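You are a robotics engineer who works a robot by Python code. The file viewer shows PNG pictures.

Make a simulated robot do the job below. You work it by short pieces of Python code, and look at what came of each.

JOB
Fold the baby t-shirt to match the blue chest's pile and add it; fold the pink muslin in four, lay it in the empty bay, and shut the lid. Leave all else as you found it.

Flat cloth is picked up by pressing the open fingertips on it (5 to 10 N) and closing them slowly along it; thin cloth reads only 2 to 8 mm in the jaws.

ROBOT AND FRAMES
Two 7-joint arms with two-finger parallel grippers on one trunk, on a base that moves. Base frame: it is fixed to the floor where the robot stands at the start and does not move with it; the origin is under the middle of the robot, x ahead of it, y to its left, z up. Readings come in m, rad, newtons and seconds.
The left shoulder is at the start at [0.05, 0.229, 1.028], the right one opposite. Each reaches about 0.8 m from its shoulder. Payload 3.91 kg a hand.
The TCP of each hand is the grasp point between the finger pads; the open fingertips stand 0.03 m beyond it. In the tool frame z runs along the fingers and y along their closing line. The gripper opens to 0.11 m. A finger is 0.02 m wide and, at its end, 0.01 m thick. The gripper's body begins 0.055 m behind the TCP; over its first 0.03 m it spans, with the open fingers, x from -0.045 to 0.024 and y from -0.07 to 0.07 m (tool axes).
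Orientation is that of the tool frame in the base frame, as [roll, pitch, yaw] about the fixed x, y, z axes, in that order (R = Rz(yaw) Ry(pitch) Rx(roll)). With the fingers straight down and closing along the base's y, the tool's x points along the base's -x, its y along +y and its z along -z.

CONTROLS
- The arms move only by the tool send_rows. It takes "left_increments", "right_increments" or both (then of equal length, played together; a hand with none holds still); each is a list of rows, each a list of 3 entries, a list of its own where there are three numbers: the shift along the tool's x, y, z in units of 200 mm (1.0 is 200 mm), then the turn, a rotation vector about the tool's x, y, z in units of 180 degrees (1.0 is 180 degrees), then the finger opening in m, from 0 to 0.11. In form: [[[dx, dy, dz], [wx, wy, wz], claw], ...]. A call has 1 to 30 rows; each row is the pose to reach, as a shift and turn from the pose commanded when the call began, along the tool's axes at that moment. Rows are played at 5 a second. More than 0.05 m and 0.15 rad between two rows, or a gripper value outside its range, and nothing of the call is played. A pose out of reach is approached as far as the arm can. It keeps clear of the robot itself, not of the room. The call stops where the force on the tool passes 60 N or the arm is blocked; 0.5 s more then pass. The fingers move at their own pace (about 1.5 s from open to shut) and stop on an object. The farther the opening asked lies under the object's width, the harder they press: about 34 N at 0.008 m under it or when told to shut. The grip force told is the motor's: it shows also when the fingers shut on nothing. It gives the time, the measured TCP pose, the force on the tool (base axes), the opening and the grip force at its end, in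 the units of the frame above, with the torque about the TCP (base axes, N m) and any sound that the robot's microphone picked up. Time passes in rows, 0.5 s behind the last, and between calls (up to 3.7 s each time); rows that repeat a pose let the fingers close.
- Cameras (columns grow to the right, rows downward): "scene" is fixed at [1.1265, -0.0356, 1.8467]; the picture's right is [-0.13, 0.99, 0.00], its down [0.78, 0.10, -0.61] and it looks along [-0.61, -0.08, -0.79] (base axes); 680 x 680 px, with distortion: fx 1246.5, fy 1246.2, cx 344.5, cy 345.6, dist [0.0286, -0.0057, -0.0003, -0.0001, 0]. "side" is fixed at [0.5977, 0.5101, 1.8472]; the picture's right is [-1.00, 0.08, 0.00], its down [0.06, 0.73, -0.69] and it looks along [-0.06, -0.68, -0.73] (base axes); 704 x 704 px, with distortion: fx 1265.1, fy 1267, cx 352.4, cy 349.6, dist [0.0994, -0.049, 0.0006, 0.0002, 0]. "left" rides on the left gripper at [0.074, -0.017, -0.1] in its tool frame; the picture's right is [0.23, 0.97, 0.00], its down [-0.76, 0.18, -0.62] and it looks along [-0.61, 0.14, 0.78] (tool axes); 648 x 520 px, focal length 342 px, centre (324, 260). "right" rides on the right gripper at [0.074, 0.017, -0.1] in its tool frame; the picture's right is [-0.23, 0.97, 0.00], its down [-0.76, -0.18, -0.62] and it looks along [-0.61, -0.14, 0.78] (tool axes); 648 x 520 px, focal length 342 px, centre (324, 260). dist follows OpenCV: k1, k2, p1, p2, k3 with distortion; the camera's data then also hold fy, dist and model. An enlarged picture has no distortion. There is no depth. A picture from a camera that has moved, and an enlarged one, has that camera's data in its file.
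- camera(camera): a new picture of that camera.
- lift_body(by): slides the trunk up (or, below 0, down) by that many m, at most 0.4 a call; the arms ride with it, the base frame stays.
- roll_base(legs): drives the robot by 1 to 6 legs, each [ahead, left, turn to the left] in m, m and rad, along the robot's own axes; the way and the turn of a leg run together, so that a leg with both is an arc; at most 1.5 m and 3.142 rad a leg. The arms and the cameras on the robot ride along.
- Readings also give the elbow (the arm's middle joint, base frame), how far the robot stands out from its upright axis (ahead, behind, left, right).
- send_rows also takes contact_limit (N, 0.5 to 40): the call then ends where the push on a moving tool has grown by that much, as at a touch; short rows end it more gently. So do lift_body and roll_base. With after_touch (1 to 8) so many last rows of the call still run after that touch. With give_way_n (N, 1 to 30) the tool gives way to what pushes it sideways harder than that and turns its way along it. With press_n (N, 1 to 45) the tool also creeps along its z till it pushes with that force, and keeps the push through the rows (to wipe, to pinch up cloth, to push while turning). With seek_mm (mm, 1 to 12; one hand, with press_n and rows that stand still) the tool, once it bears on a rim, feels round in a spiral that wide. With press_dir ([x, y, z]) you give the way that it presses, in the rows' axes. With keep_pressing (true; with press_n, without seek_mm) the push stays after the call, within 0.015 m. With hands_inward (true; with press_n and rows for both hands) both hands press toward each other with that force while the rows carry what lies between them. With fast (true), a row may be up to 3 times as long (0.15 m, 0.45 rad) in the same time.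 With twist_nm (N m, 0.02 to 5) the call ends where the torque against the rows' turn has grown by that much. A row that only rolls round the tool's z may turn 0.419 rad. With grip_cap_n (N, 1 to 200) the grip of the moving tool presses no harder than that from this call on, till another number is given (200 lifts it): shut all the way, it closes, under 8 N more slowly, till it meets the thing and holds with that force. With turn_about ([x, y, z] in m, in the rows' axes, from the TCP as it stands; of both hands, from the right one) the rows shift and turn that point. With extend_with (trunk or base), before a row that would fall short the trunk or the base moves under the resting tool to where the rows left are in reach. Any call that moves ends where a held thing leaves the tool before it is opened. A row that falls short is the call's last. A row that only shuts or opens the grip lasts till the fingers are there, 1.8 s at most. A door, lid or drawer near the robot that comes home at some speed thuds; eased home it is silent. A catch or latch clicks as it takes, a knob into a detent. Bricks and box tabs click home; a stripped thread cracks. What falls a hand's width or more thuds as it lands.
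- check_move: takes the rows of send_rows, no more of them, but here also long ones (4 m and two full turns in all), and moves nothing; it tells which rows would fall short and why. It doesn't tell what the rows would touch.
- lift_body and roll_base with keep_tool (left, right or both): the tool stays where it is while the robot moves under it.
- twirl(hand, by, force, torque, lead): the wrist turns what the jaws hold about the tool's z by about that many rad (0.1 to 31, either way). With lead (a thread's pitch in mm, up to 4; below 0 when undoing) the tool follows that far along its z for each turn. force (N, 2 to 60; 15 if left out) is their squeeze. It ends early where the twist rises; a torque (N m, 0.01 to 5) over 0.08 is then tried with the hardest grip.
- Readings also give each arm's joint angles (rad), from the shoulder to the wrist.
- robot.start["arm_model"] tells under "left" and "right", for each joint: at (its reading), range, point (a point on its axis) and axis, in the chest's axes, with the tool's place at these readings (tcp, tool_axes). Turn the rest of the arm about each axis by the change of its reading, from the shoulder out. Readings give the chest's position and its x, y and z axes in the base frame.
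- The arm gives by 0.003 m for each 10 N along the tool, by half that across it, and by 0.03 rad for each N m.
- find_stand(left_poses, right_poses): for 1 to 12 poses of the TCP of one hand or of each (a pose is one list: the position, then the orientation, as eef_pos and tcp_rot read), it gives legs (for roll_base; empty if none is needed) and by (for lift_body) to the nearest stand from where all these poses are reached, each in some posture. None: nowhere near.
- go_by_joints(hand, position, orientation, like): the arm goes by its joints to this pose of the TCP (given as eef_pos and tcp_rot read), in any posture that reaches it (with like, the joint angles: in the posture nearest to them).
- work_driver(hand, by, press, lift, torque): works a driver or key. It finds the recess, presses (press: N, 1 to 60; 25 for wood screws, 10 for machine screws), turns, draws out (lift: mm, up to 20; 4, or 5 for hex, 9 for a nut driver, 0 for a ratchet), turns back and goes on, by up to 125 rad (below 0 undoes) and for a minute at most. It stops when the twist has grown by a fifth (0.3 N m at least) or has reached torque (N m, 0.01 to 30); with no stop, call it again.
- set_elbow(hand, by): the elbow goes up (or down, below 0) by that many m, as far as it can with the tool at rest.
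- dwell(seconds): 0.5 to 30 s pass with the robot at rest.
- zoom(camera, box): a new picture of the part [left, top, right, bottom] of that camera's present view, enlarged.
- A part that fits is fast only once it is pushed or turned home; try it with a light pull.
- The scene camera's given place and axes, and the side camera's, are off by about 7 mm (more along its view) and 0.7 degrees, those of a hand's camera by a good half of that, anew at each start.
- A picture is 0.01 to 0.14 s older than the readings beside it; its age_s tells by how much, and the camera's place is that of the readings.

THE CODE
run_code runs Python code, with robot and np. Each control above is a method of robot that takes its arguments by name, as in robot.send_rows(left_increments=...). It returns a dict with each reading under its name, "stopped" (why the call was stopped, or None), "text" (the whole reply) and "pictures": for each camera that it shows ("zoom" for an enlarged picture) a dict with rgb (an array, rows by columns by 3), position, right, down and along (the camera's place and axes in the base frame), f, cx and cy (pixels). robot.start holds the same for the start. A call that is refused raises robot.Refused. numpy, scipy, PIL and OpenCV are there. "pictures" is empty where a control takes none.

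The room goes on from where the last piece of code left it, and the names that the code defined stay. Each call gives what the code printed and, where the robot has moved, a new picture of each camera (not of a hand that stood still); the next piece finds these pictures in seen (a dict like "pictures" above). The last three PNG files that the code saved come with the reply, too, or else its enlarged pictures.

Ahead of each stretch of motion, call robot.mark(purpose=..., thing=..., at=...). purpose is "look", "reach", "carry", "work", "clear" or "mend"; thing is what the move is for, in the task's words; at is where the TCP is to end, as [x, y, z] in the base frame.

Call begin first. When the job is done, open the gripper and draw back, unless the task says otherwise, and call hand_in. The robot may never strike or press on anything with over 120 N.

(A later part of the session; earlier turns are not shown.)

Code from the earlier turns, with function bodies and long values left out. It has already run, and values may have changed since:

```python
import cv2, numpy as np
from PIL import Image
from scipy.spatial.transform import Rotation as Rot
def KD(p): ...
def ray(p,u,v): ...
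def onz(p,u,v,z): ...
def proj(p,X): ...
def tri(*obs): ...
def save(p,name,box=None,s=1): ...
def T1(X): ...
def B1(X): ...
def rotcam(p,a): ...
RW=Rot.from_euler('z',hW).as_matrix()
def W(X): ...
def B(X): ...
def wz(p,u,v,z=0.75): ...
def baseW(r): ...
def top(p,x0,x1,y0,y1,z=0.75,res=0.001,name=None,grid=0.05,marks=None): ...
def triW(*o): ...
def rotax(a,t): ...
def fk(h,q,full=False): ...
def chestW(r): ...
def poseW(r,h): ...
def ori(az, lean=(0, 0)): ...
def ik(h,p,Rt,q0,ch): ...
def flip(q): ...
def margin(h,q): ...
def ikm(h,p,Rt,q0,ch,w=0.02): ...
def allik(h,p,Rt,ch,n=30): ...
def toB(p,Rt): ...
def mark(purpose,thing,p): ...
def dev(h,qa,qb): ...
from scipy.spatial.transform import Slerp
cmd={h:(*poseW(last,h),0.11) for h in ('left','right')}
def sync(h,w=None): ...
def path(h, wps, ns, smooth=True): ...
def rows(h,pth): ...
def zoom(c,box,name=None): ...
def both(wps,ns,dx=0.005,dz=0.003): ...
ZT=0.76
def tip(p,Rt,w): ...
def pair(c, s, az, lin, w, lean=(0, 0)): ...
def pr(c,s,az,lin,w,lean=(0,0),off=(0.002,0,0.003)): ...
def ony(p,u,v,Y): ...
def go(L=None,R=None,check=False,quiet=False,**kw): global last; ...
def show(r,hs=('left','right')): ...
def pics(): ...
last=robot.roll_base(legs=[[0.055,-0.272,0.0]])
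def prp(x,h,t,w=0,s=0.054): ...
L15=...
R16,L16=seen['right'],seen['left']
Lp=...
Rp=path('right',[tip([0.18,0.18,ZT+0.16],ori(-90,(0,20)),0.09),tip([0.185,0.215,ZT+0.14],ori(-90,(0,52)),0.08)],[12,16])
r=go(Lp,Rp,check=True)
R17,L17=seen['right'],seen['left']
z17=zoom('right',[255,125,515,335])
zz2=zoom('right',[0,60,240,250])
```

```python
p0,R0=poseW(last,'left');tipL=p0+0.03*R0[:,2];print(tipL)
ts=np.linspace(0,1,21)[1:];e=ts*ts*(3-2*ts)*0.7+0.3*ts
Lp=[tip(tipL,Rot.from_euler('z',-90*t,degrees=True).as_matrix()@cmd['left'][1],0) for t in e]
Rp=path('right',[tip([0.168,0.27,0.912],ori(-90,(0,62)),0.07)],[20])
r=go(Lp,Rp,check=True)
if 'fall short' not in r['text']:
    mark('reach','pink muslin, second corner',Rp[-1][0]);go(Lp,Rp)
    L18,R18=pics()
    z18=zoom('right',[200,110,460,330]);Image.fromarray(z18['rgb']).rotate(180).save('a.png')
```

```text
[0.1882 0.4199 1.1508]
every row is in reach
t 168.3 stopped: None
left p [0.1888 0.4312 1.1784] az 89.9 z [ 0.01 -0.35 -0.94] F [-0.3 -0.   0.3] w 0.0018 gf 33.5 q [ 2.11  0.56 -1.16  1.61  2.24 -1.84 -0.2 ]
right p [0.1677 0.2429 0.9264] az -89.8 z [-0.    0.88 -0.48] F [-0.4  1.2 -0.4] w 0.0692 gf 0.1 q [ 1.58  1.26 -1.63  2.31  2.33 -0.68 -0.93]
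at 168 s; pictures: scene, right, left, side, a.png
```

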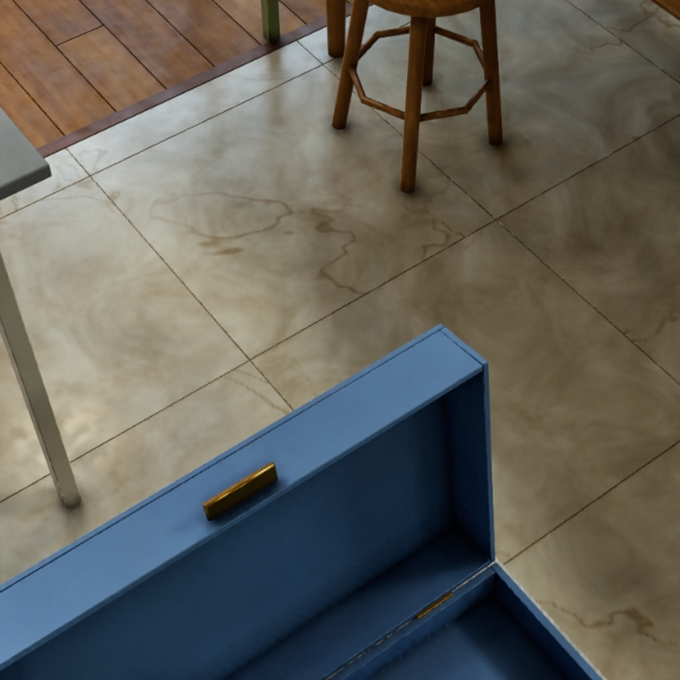

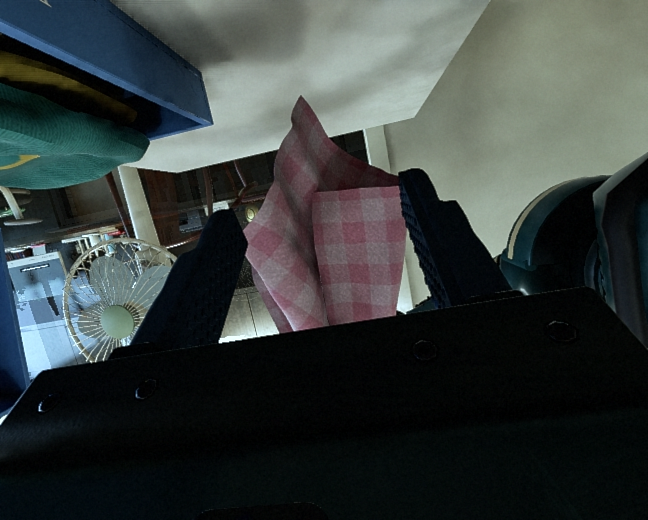

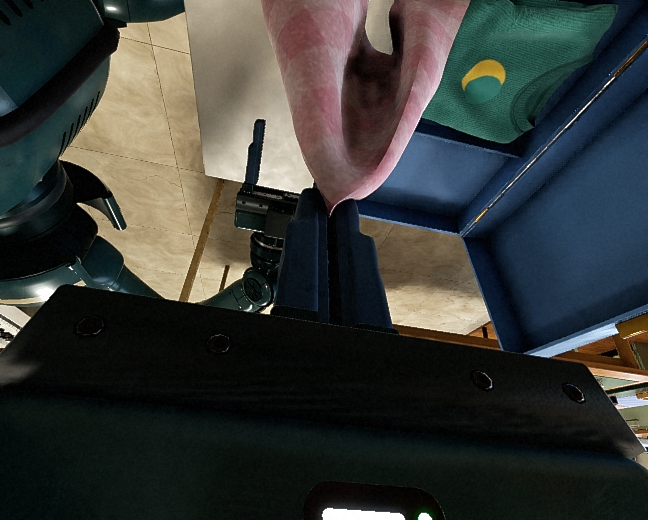

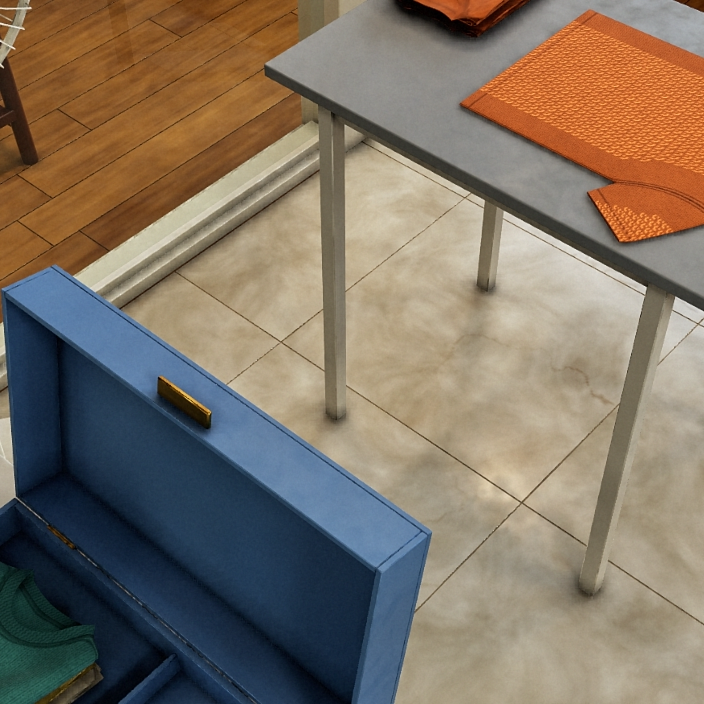

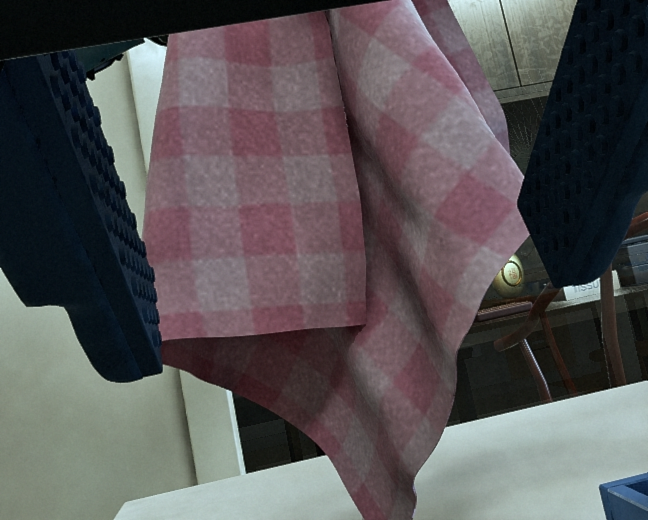

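```python
def movecam(p,Rm,c):
    # rigid motion (rotation Rm about point c, W frame) applied to a camera
    q=dict(p);Rb=RW@Rm@RW.T;cb=B(c)
    q['position']=Rb@(np.array(p['position'])-cb)+cb
    for k in ('right','down','along'): q[k]=Rb@np.array(p[k])
    return q
z17m=movecam(z17,Rot.from_euler('z',-90,degrees=True).as_matrix(),tipL)
R17m=movecam(R17,Rot.from_euler('z',-90,degrees=True).as_matrix(),tipL)
print('C2',triW((R17m,306,252),(R18,314,192)),'C3',triW((R17m,365,137),(R18,301,95)))
Image.fromarray(np.hstack([z17['rgb'][:,80:480],z18['rgb'][:,200:600]])).save('a.png')
print(z17['f'],z18['f'])
```

```text
C2 (array([0.1846, 0.3733, 0.9055]), [0.0042, 0.0042]) C3 (array([0.1885, 0.4547, 0.8072]), [0.0024, 0.0024])
845.8 807.3
at 168 s; pictures: a.png
```

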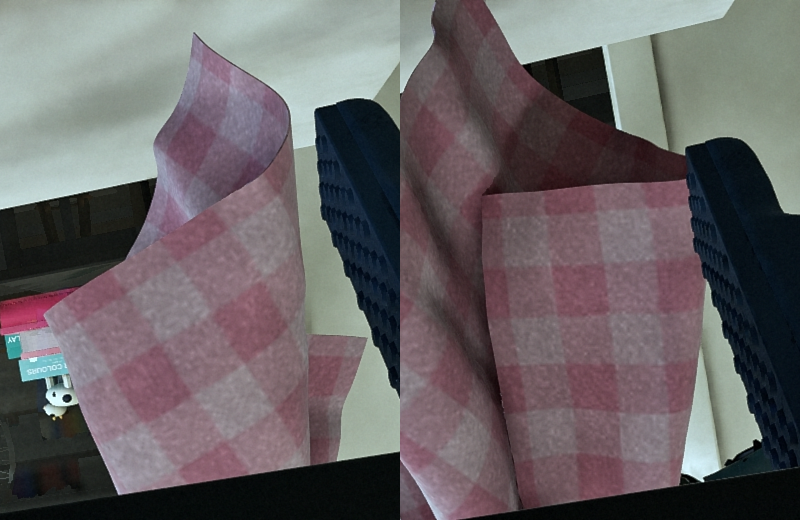

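```python
ts=np.linspace(0,1,19)[1:];e=ts*ts*(3-2*ts)*0.7+0.3*ts
p0,R0=cmd['left'][:2];tipL=p0+0.03*R0[:,2]
Lp=[tip(tipL,Rot.from_euler('z',-65*t,degrees=True).as_matrix()@R0,0) for t in e]
r=go(Lp,None,check=True)
if 'fall short' not in r['text']:
    mark('work','pink muslin, turn its second corner to the right hand',Lp[-1][0]);go(Lp,None)
    L19,R19=pics()
    z19=zoom('right',[200,90,460,330],'a.png')
```

```text
every row is in reach
t 172.3 stopped: None
left p [0.1974 0.4253 1.1789] az 24.8 z [-0.31 -0.15 -0.94] F [-0.1 -0.5  0.3] w 0.0018 gf 34.3 q [ 2.27  0.4  -1.52  1.3   2.54 -2.01 -1.48]
at 172 s; pictures: scene, left, side, a.png
```

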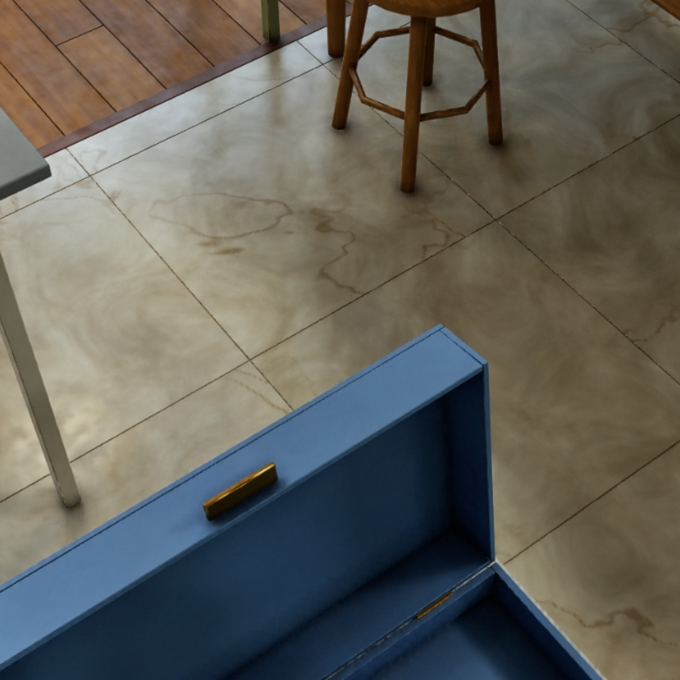

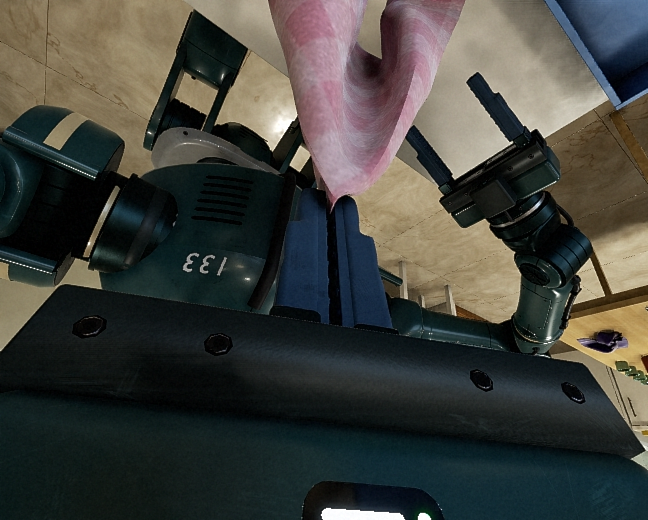

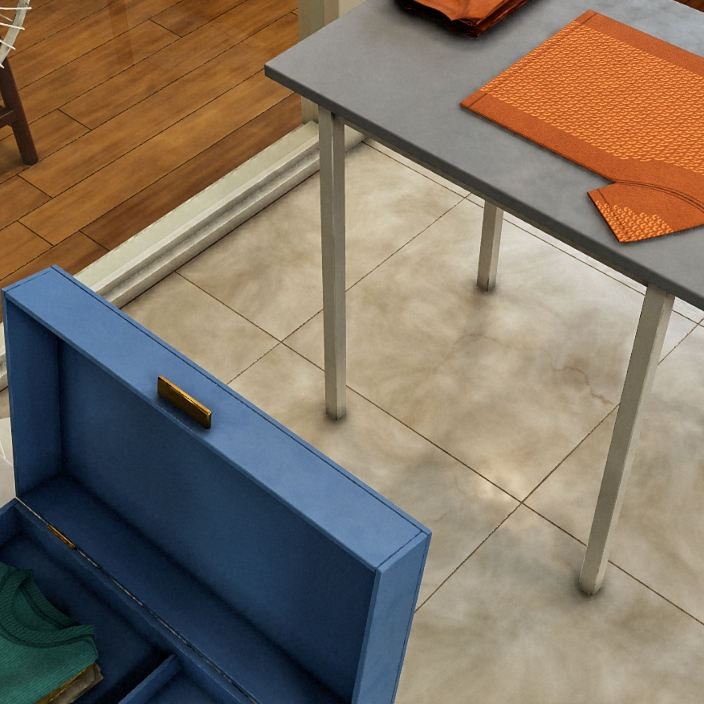

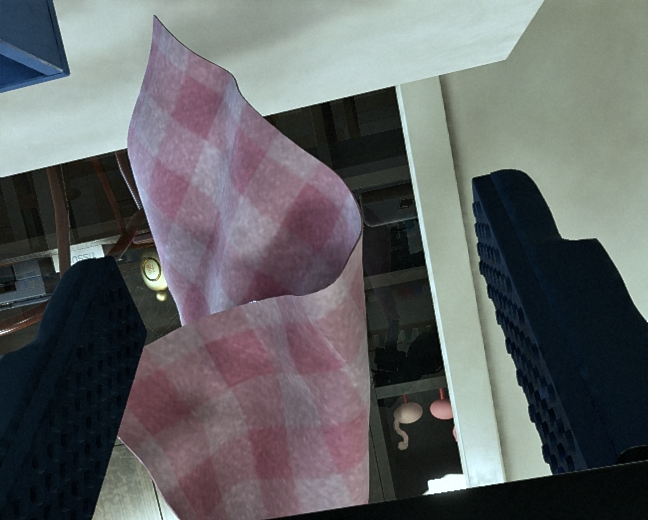

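```python
R20=robot.camera(camera='right')['pictures']['right']
z20=zoom('right',[160,60,480,350],'a.png')
Rz=lambda a:Rot.from_euler('z',a,degrees=True).as_matrix()
V1=movecam(R17,Rz(-155),tipL);V2=movecam(R18,Rz(-65),tipL)
c3=proj(R19,B(Rz(-65)@(np.array([0.1885,0.4547,0.8072])-tipL)+tipL));print('C3 predicted',c3)
o,d=ray(z19,155,15);print('C3 seen px',proj(R19,o+0.3*d))
print('C3',triW((V1,365,137),(V2,301,95),(z19,155,15)))
for Y in (0.36,0.39,0.42,0.45,0.48):
    X=ony(R18,314,192,Y);Xr=Rz(-65)@(X-tipL)+tipL;print(Y,X.round(3),Xr.round(3),'in view3',proj(z20,B(Xr)).round(0),'in view1',proj(V1,B(Xr)).round(0))
top(L15,0.20,0.28,0.23,0.31,z=0.762,res=0.00012,grid=0.01,name='b.png')
```

```text
C3 predicted [[261.6458  94.243 ]]
C3 seen px [[251.9769  96.8909]]
C3 (array([0.2243, 0.4334, 0.8068]), [0.005, 0.0024, 0.0044])
0.36 [0.183 0.36  0.902] [0.132 0.4   0.902] in view3 [[437. 214.]] in view1 [[292. 247.]]
0.39 [0.187 0.39  0.901] [0.16  0.409 0.901] in view3 [[372. 226.]] in view1 [[320. 241.]]
0.42 [0.191 0.42  0.9  ] [0.189 0.418 0.9  ] in view3 [[314. 237.]] in view1 [[349. 235.]]
0.45 [0.195 0.45  0.899] [0.218 0.427 0.899] in view3 [[260. 246.]] in view1 [[377. 228.]]
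0.48 [0.199 0.48  0.897] [0.247 0.436 0.897] in view3 [[210. 255.]] in view1 [[406. 222.]]
at 173 s; pictures: a.png, b.png
```

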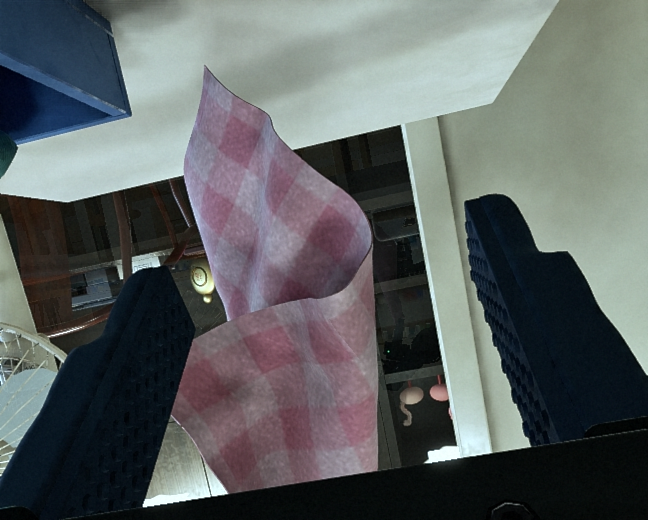

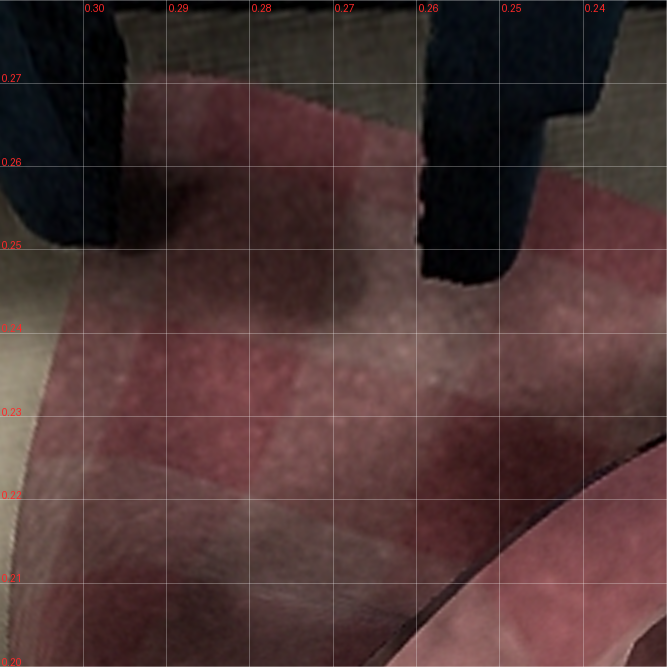

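```python
ts=np.linspace(0,1,31)[1:]
def leftpose(t):
    az=25+250*t;ln=20*max(0,1-t*1.4)
    Rt=Rz(az-180)@ori(180,(ln,0));s=t*t*(3-2*t)
    return tip(tipL+(np.array([0.215,0.54,1.135])-tipL)*s,Rt,0)
Lp=[leftpose(t) for t in ts]
Rp=path('right',[(None,None,None),tip([0.198,0.335,0.925],ori(-90,(0,62)),0.08)],[10,20])
print(max(np.linalg.norm(Rot.from_matrix(a[1].T@b[1]).as_rotvec()) for a,b in zip(Lp[:-1],Lp[1:])))
r=go(Lp,Rp,check=True)
```

```text
0.14635188813157243
left hand would fall short: row 22, 23, 24, 25, 26, 27, 28, 29, 30 (row 22: joint 6, 7 at its end (1 is at the shoulder); short by 0.003 m and 1.955 rad; another posture of the arm reaches the last pose; with extend_with the robot looks for a place from which the rows are in reach)
at 173 s; pictures: scene, side
```

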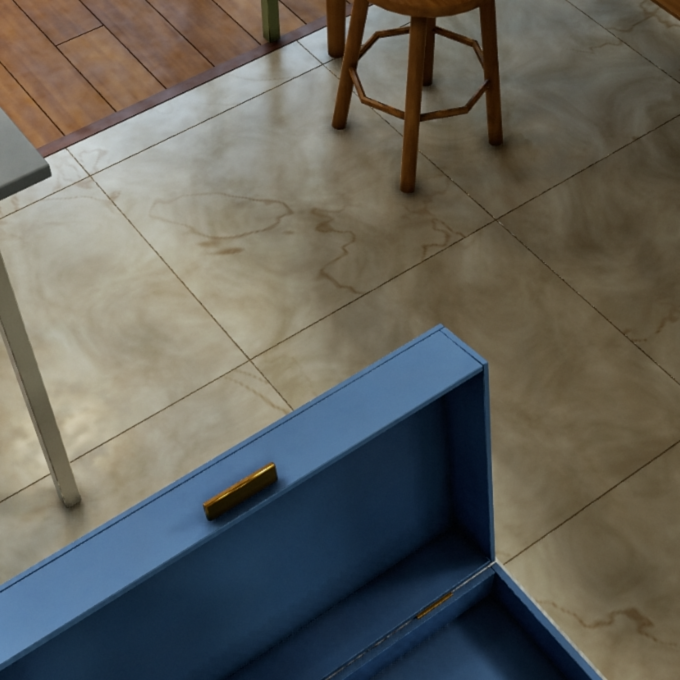

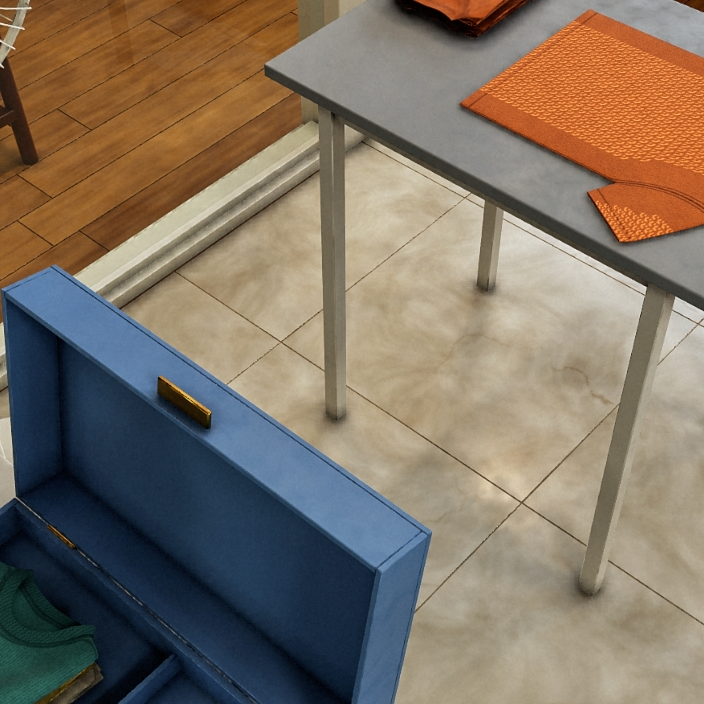

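```python
ch=chestW(last);q=np.array(last['left_joint angles'])
for i in (9,19,25,29):
    q,e1,e2,pts=ikm('left',Lp[i][0],Lp[i][1],q,ch);print(i,q.round(2),round(e1,4),round(e2,3))
Lall,Rall=Lp,Rp
r=go(Lall[:16],Rall[:16],check=True)
if 'fall short' not in r['text']:
    mark('work','pink muslin, turn its second corner to the right hand',Lall[-1][0]);go(Lall[:16],Rall[:16])
    r=go(Lall[16:],Rall[16:],check=True)
    if 'fall short' not in r['text']:
        go(Lall[16:],Rall[16:]);L21,R21=pics();z21=zoom('right',[160,60,480,350],'a.png')
```

```text
9 [ 2.37  0.59 -1.49  1.59  2.31 -1.84 -0.04] 0.0 0.0
19 [ 2.48  0.61 -1.71  1.55  2.31 -1.95  1.24] 0.0 0.0
25 [ 2.5   0.66 -1.78  1.54  2.31 -1.96  2.04] 0.0 0.0
29 [ 2.55  0.66 -1.85  1.55  2.33 -1.93  2.58] 0.0 0.0
every row is in reach
t 176.4 stopped: None
left p [0.2003 0.4875 1.1712] az 158.3 z [ 0.08 -0.03 -1.  ] F [-0.1  0.1  0.3] w 0.0018 gf 34.4 q [ 2.68  0.56 -1.95  1.6   2.43 -1.76  0.59]
right p [0.1709 0.2505 0.9276] az -90.5 z [-0.    0.88 -0.47] F [-0.9  1.4 -0.9] w 0.0721 gf 0.1 q [ 1.59  1.23 -1.63  2.3   2.32 -0.67 -0.91]
every row is in reach
t 179.7 stopped: None
left p [0.2147 0.5407 1.1644] az -84.8 z [ 0. -0. -1.] F [-0.2 -0.2  0.2] w 0.0018 gf 34.1 q [ 2.7   0.62 -2.07  1.56  2.43 -1.83  2.48]
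right p [0.197  0.3084 0.9395] az -90.4 z [-0.    0.88 -0.47] F [-1.1  1.  -0.9] w 0.0781 gf 0.0 q [ 1.67  0.99 -1.68  2.2   2.24 -0.56 -0.74]
at 180 s; pictures: scene, right, left, side, a.png
```

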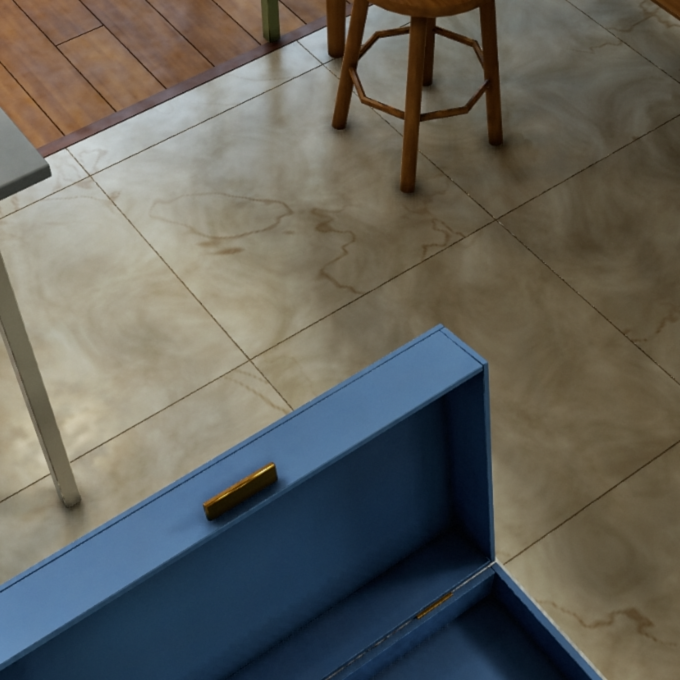

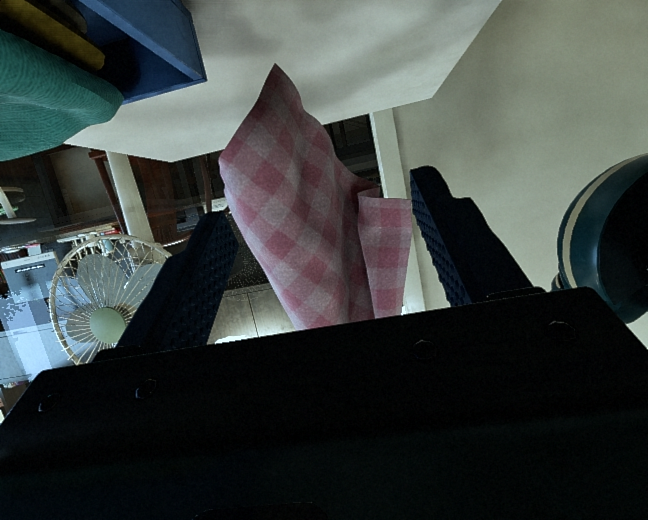

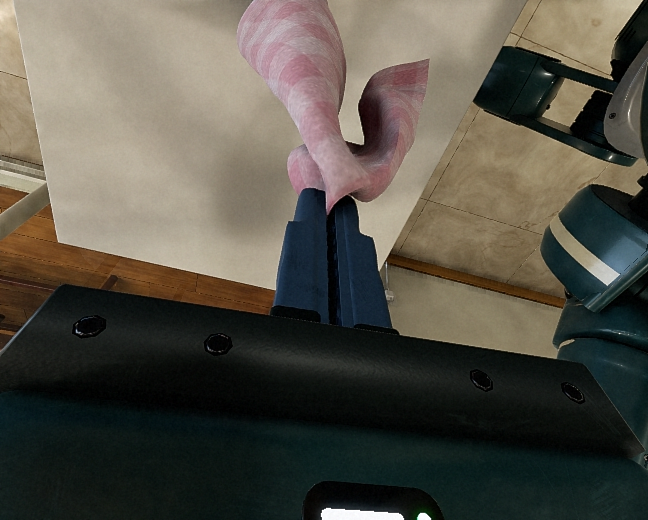

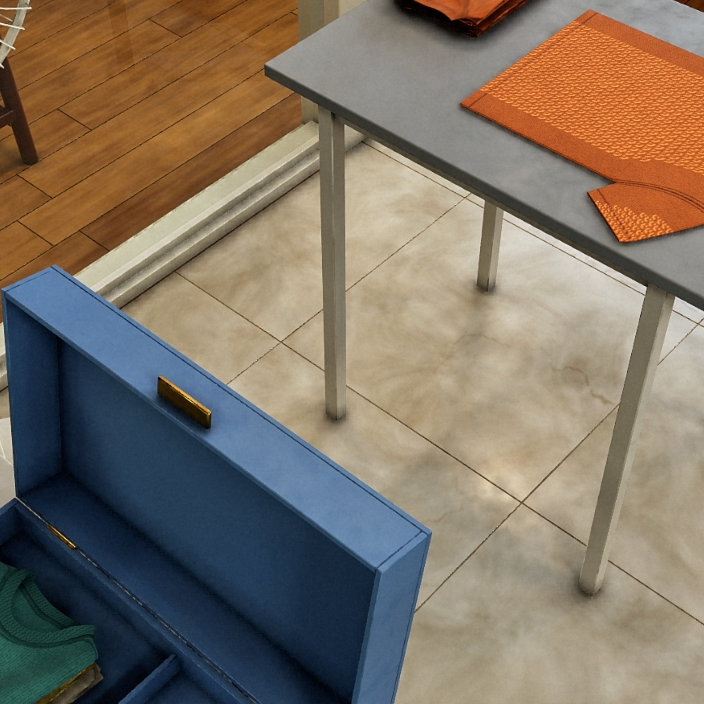

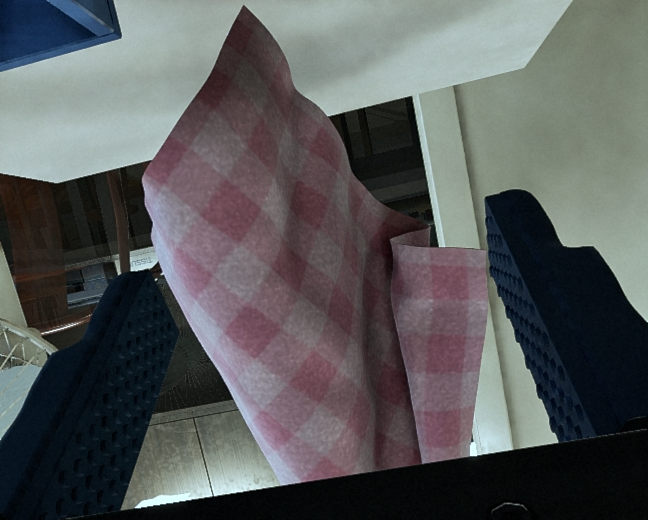

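```python
zl21=zoom('left',[330,30,470,210],'a.png');zr21=zoom('right',[335,170,435,300],'b.png')
print('C4',triW((L21,429,59),(z21,486,250)))
print('bend',triW((L21,377,70),(z21,397,247)))
print(W(L21['position']))
```

```text
C4 (array([0.1404, 0.4844, 0.9363]), [0.0001, 0.0001])
bend (array([0.179 , 0.5065, 0.927 ]), [0.0023, 0.0023])
[0.2369 0.4686 1.2654]
at 182 s; pictures: a.png, b.png
```

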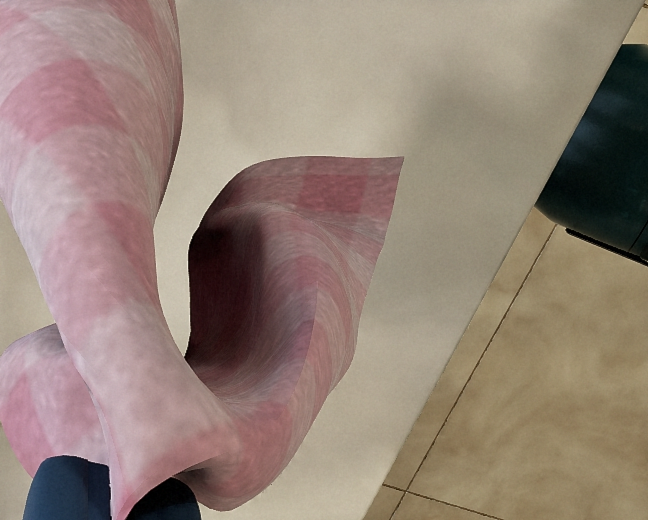

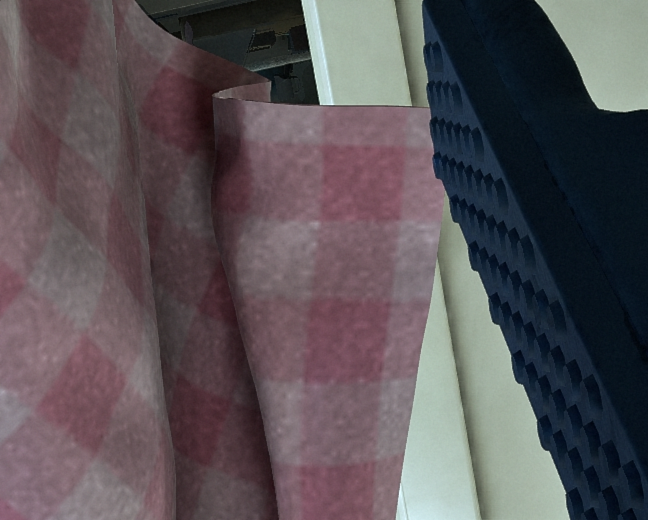

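```python
Lp=path('left',[tip([0.232,0.54,1.135],ori(299),0)],[12])
RG=Rz(-22)@ori(-90,(0,64));print(RG[:,2])
C4p=np.array([0.187,0.459,0.936])
Rp=path('right',[tip(C4p+np.array([0,0,0.018])-0.045*RG[:,2],RG,0.05)],[12])
r=go(Lp,Rp,check=True)
if 'fall short' not in r['text']:
    mark('reach','pink muslin, second corner',Rp[-1][0]);go(Lp,Rp)
    L22,R22=pics();print(proj(L22,B(C4p)),proj(R22,B(C4p)))
```

```text
[ 0.3367  0.8333 -0.4384]
every row is in reach
t 185.3 stopped: None
left p [0.2317 0.5412 1.1641] az -60.9 z [ 0. -0. -1.] F [-0.1 -0.2  0.4] w 0.0018 gf 33.9 q [ 2.71  0.57 -2.16  1.49  2.45 -1.8   2.82]
right p [0.1612 0.396  0.9863] az -113.0 z [ 0.34  0.83 -0.44] F [-1.7  0.9 -1.3] w 0.0491 gf 0.0 q [ 1.9   0.66 -1.69  2.44  0.84 -0.62  1.14]
[[428.4477  57.1694]] [[316.2475 132.1917]]
at 185 s; pictures: scene, right, left, side
```

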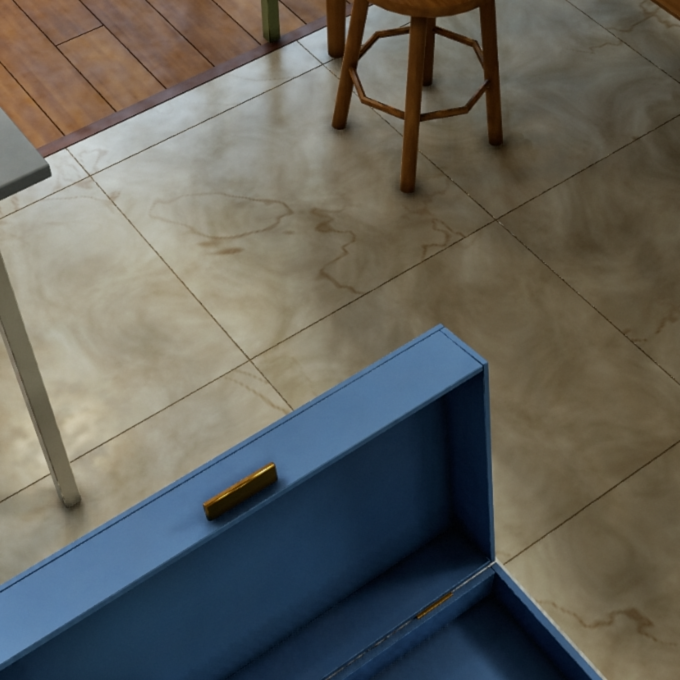

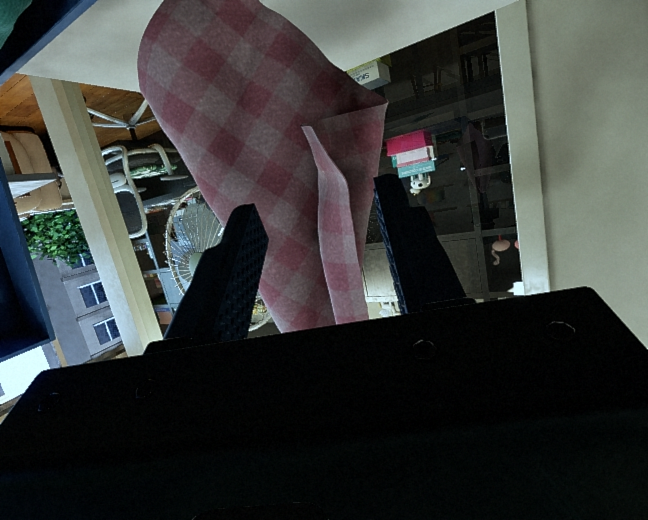

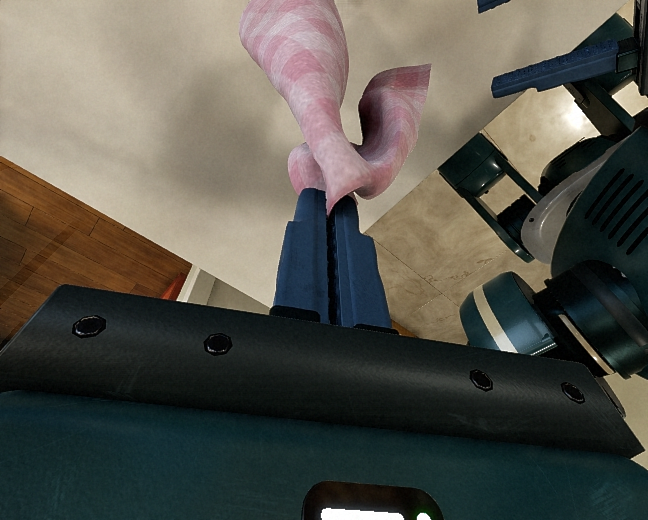

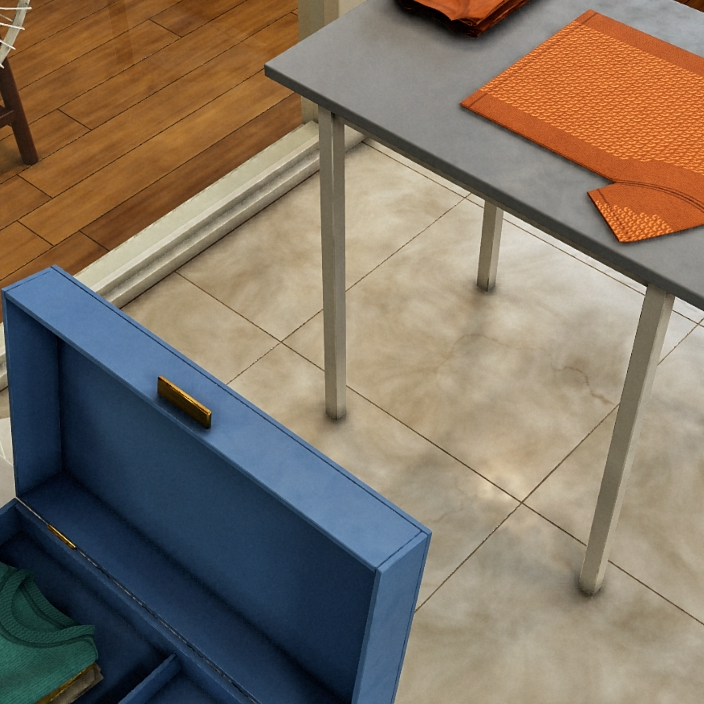

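```python
zr22=zoom('right',[270,90,410,250],'a.png')
X,e=triW((L22,431,64),(R22,311,126));print(X,e)
pr_,Rr=poseW(last,'right');print('tool frame',Rr.T@(X-pr_))
# edge E4 above the corner: match left-picture edge points to right-picture edge points
eL=np.array([(431,64),(428,85),(425,103),(419,125),(414,143),(400,167),(386,190)],float)
eR=np.array([(311,126),(328,153),(347,180),(351,215),(357,255),(368,318)],float)
def dense(e,n=60):
    t=np.linspace(0,len(e)-1,n);return np.stack([np.interp(t,np.arange(len(e)),e[:,i]) for i in (0,1)],1)
for u in eR:
    best=min((triW((R22,*u),(L22,*v)) for v in dense(eL)),key=lambda a:a[1][0]);print(u,best[0].round(3),best[1][0],(Rr.T@(best[0]-pr_)).round(3))
```

```text
[0.1844 0.4585 0.9336] [0.0042, 0.0042]
tool frame [0.0179 0.0019 0.083 ]
[311. 126.] [0.184 0.458 0.934] 0.0042 [0.018 0.002 0.083]
[328. 153.] [0.184 0.462 0.948] 0.0003 [0.004 0.004 0.08 ]
[347. 180.] [0.181 0.472 0.964] 0.0002 [-0.014  0.011  0.08 ]
[351. 215.] [0.184 0.476 0.984] 0.0001 [-0.034  0.009  0.075]
[357. 255.] [0.189 0.482 1.01 ] 0.0002 [-0.061  0.007  0.07 ]
[368. 318.] [0.196 0.497 1.06 ] 0.0001 [-0.113  0.006  0.063]
at 187 s; pictures: a.png
```

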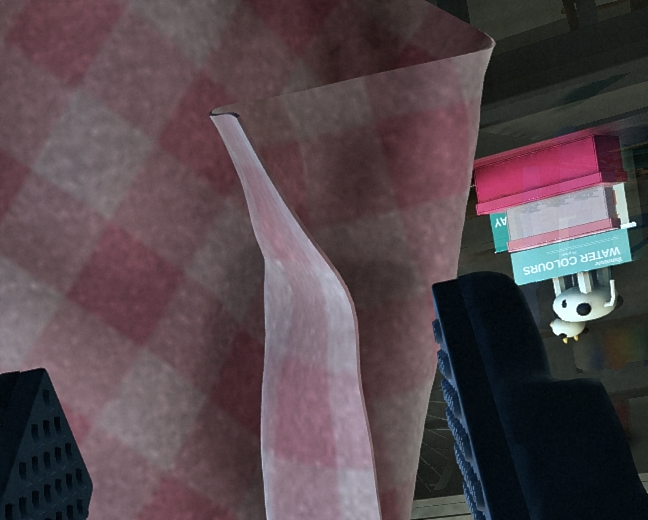

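```python
p0,R0,_=cmd['right'];pg=p0+R0@np.array([0.008,0.002,0.075])
Rp=path('right',[(p0+R0@np.array([0.008,0.002,0.04]),None,0.045),(pg,None,0.04)],[5,5])
r=go(None,Rp,check=True)
if 'fall short' not in r['text']:
    mark('reach','pink muslin, second corner',pg);go(None,Rp)
    L23,R23=pics();print('corner predicted in right',proj(R23,B(X)))
    zoom('right',[240,120,400,280],'a.png');zoom('left',[340,10,520,170],'b.png')
```

```text
every row is in reach
t 190.0 stopped: None
right p [0.1831 0.4562 0.9465] az -112.3 z [ 0.34  0.83 -0.43] F [-0.9  1.2 -1. ] w 0.04 gf 0.0 q [ 1.74  0.43 -1.7   2.27  0.62 -0.68  1.22]
corner predicted in right [[315.3703 212.9931]]
at 190 s; pictures: scene, right, side, a.png, b.png
```

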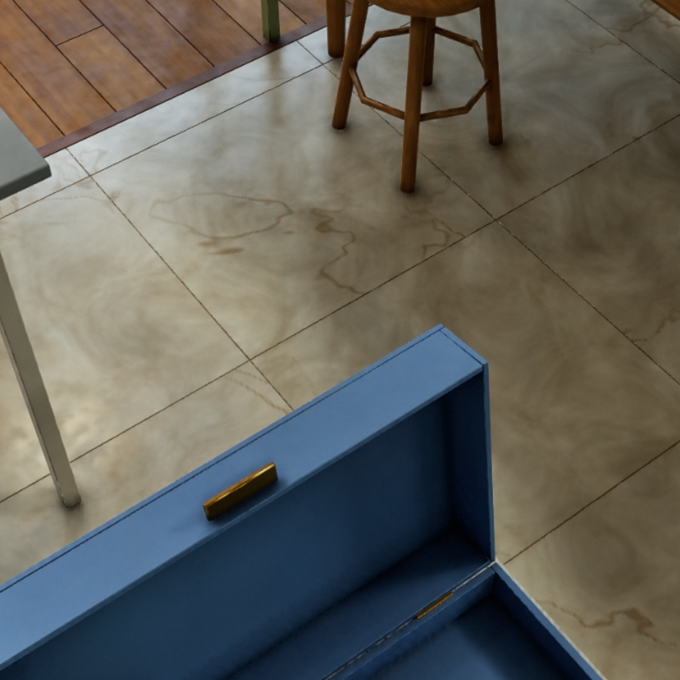

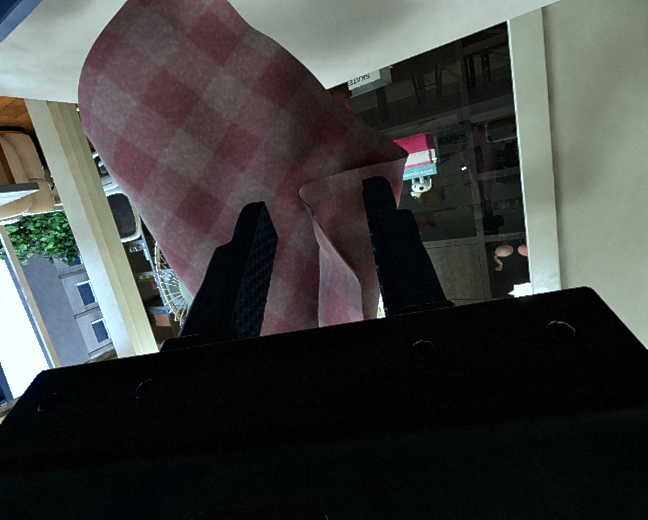

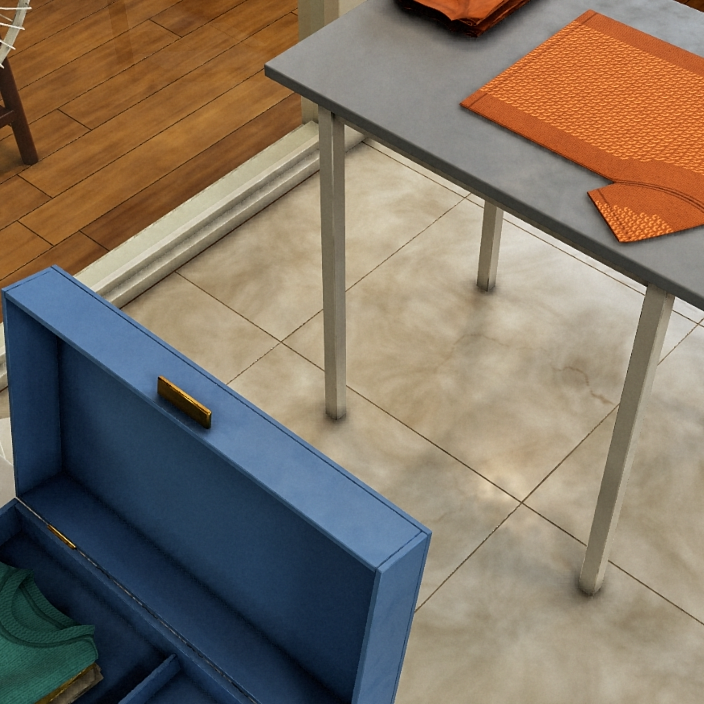

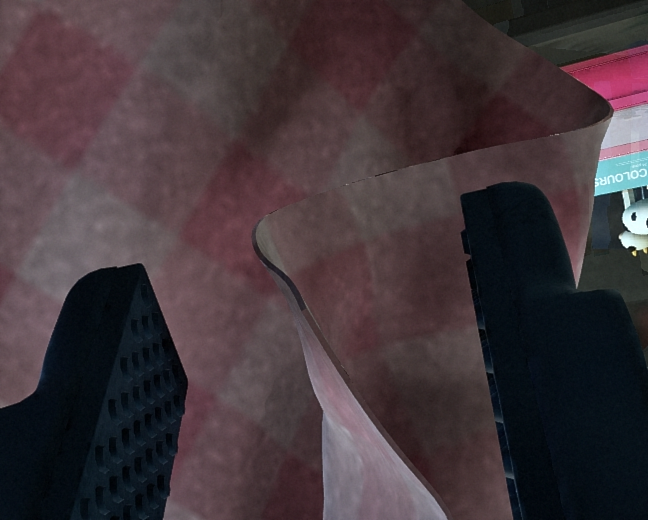

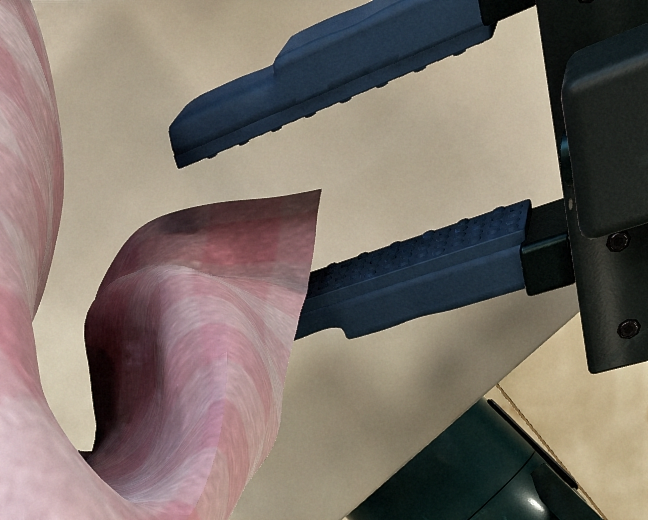

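```python
mark('work','pink muslin, grip the second corner',cmd['right'][0])
go(None,path('right',[(None,None,0.0),(None,None,0.0)],[4,2],smooth=False))
if last['right_width']>0.0002 or True:
    zoom('right',[240,120,400,280],'b.png')
def tips(): return [cmd[h][0]+0.03*cmd[h][1][:,2] for h in ('left','right')]
tl,tr=tips();m0=(tl+tr)/2;d0=tl-tr;print(d0,np.linalg.norm(d0))
d1=np.array([0,0.222,-0.010]);m1=np.array([0.105,0.36,1.045])
ts=np.linspace(0,1,27)[1:];e=ts*ts*(3-2*ts)*0.7+0.3*ts
SL=Slerp([0,1],Rot.from_matrix([cmd['left'][1],ori(-90,(0,0))]));SR=Slerp([0,1],Rot.from_matrix([cmd['right'][1],ori(-90,(0,3))]))
Lp=[];Rp=[]
for t in e:
    d=d0*(1-t)+d1*t;d*=(np.linalg.norm(d0)*(1-t)+np.linalg.norm(d1)*t-0.012*np.sin(np.pi*t))/np.linalg.norm(d)
    m=m0+(m1-m0)*np.array([t*t*0.5+0.5*t,t,t])+np.array([0,0,0.035*np.sin(np.pi*t)])
    Lp.append(tip(m+d/2,SL(t).as_matrix(),0));Rp.append(tip(m-d/2,SR(t).as_matrix(),0))
r=go(Lp,Rp,check=True)
```

```text
t 196.4 stopped: None
right p [0.183  0.4562 0.9464] az -112.3 z [ 0.34  0.83 -0.43] F [-0.9  1.1 -0.9] w 0.002 gf 5.0 q [ 1.74  0.43 -1.7   2.27  0.62 -0.68  1.22]
[0.0381 0.0585 0.2013] 0.21309620494284642
every row is in reach
at 196 s; pictures: scene, right, side, b.png
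```

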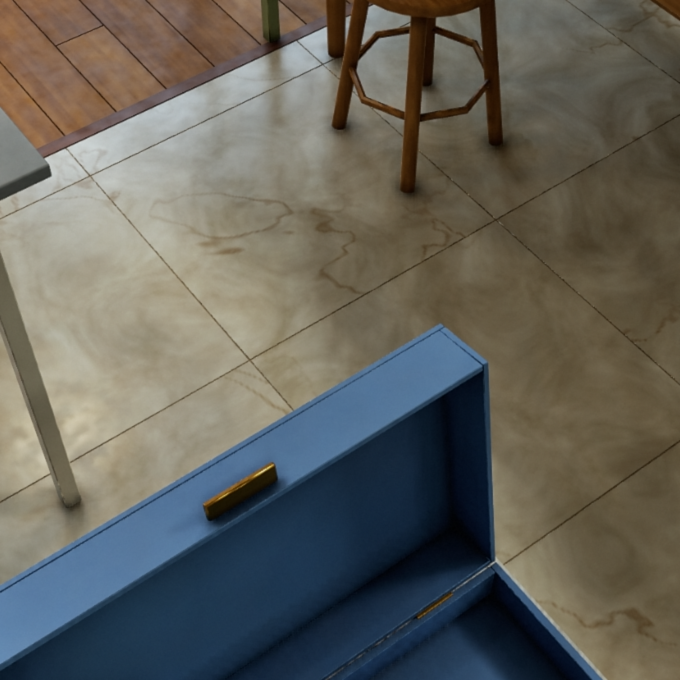

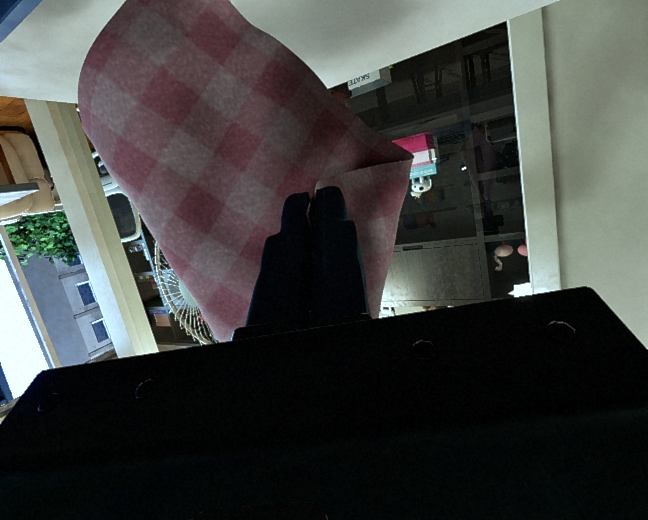

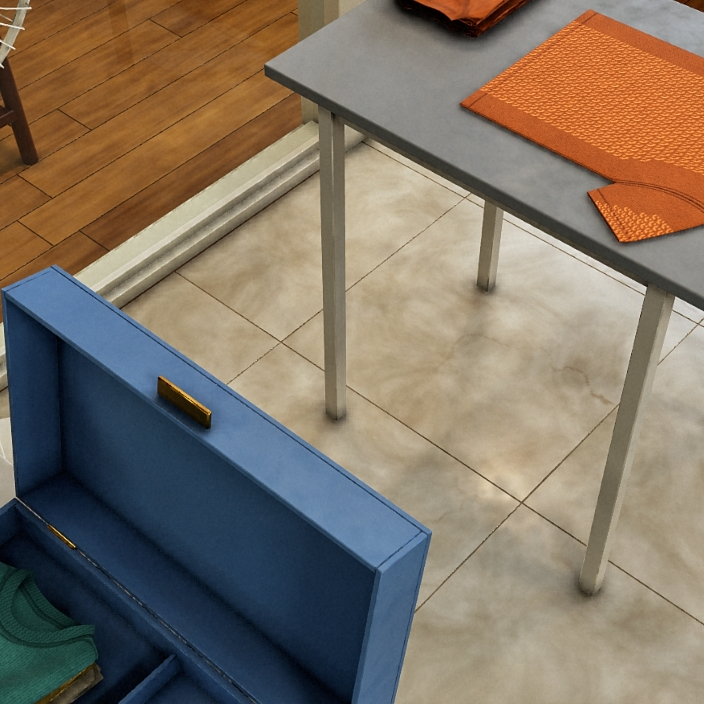

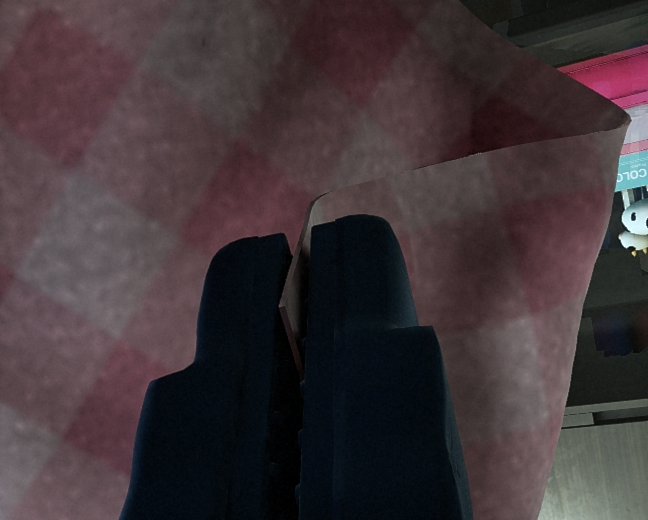

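```python
mark('work','pink muslin, spread it',Rp[-1][0]);go(Lp,Rp)
```

```text
t 202.1 stopped: None
left p [0.1051 0.4712 1.0689] az -89.9 z [ 0. -0. -1.] F [ 0.1 -0.1  0.7] w 0.0018 gf 34.6 q [ 2.7   0.68 -1.92  2.12  2.5  -1.53  2.84]
right p [0.1047 0.2469 1.0801] az -90.0 z [-0.    0.05 -1.  ] F [ 0.2  0.5 -0.3] w 0.002 gf 4.0 q [ 2.43  0.65 -1.6   2.06  2.42 -1.63 -0.12]
at 202 s; pictures: scene, right, left, side
```

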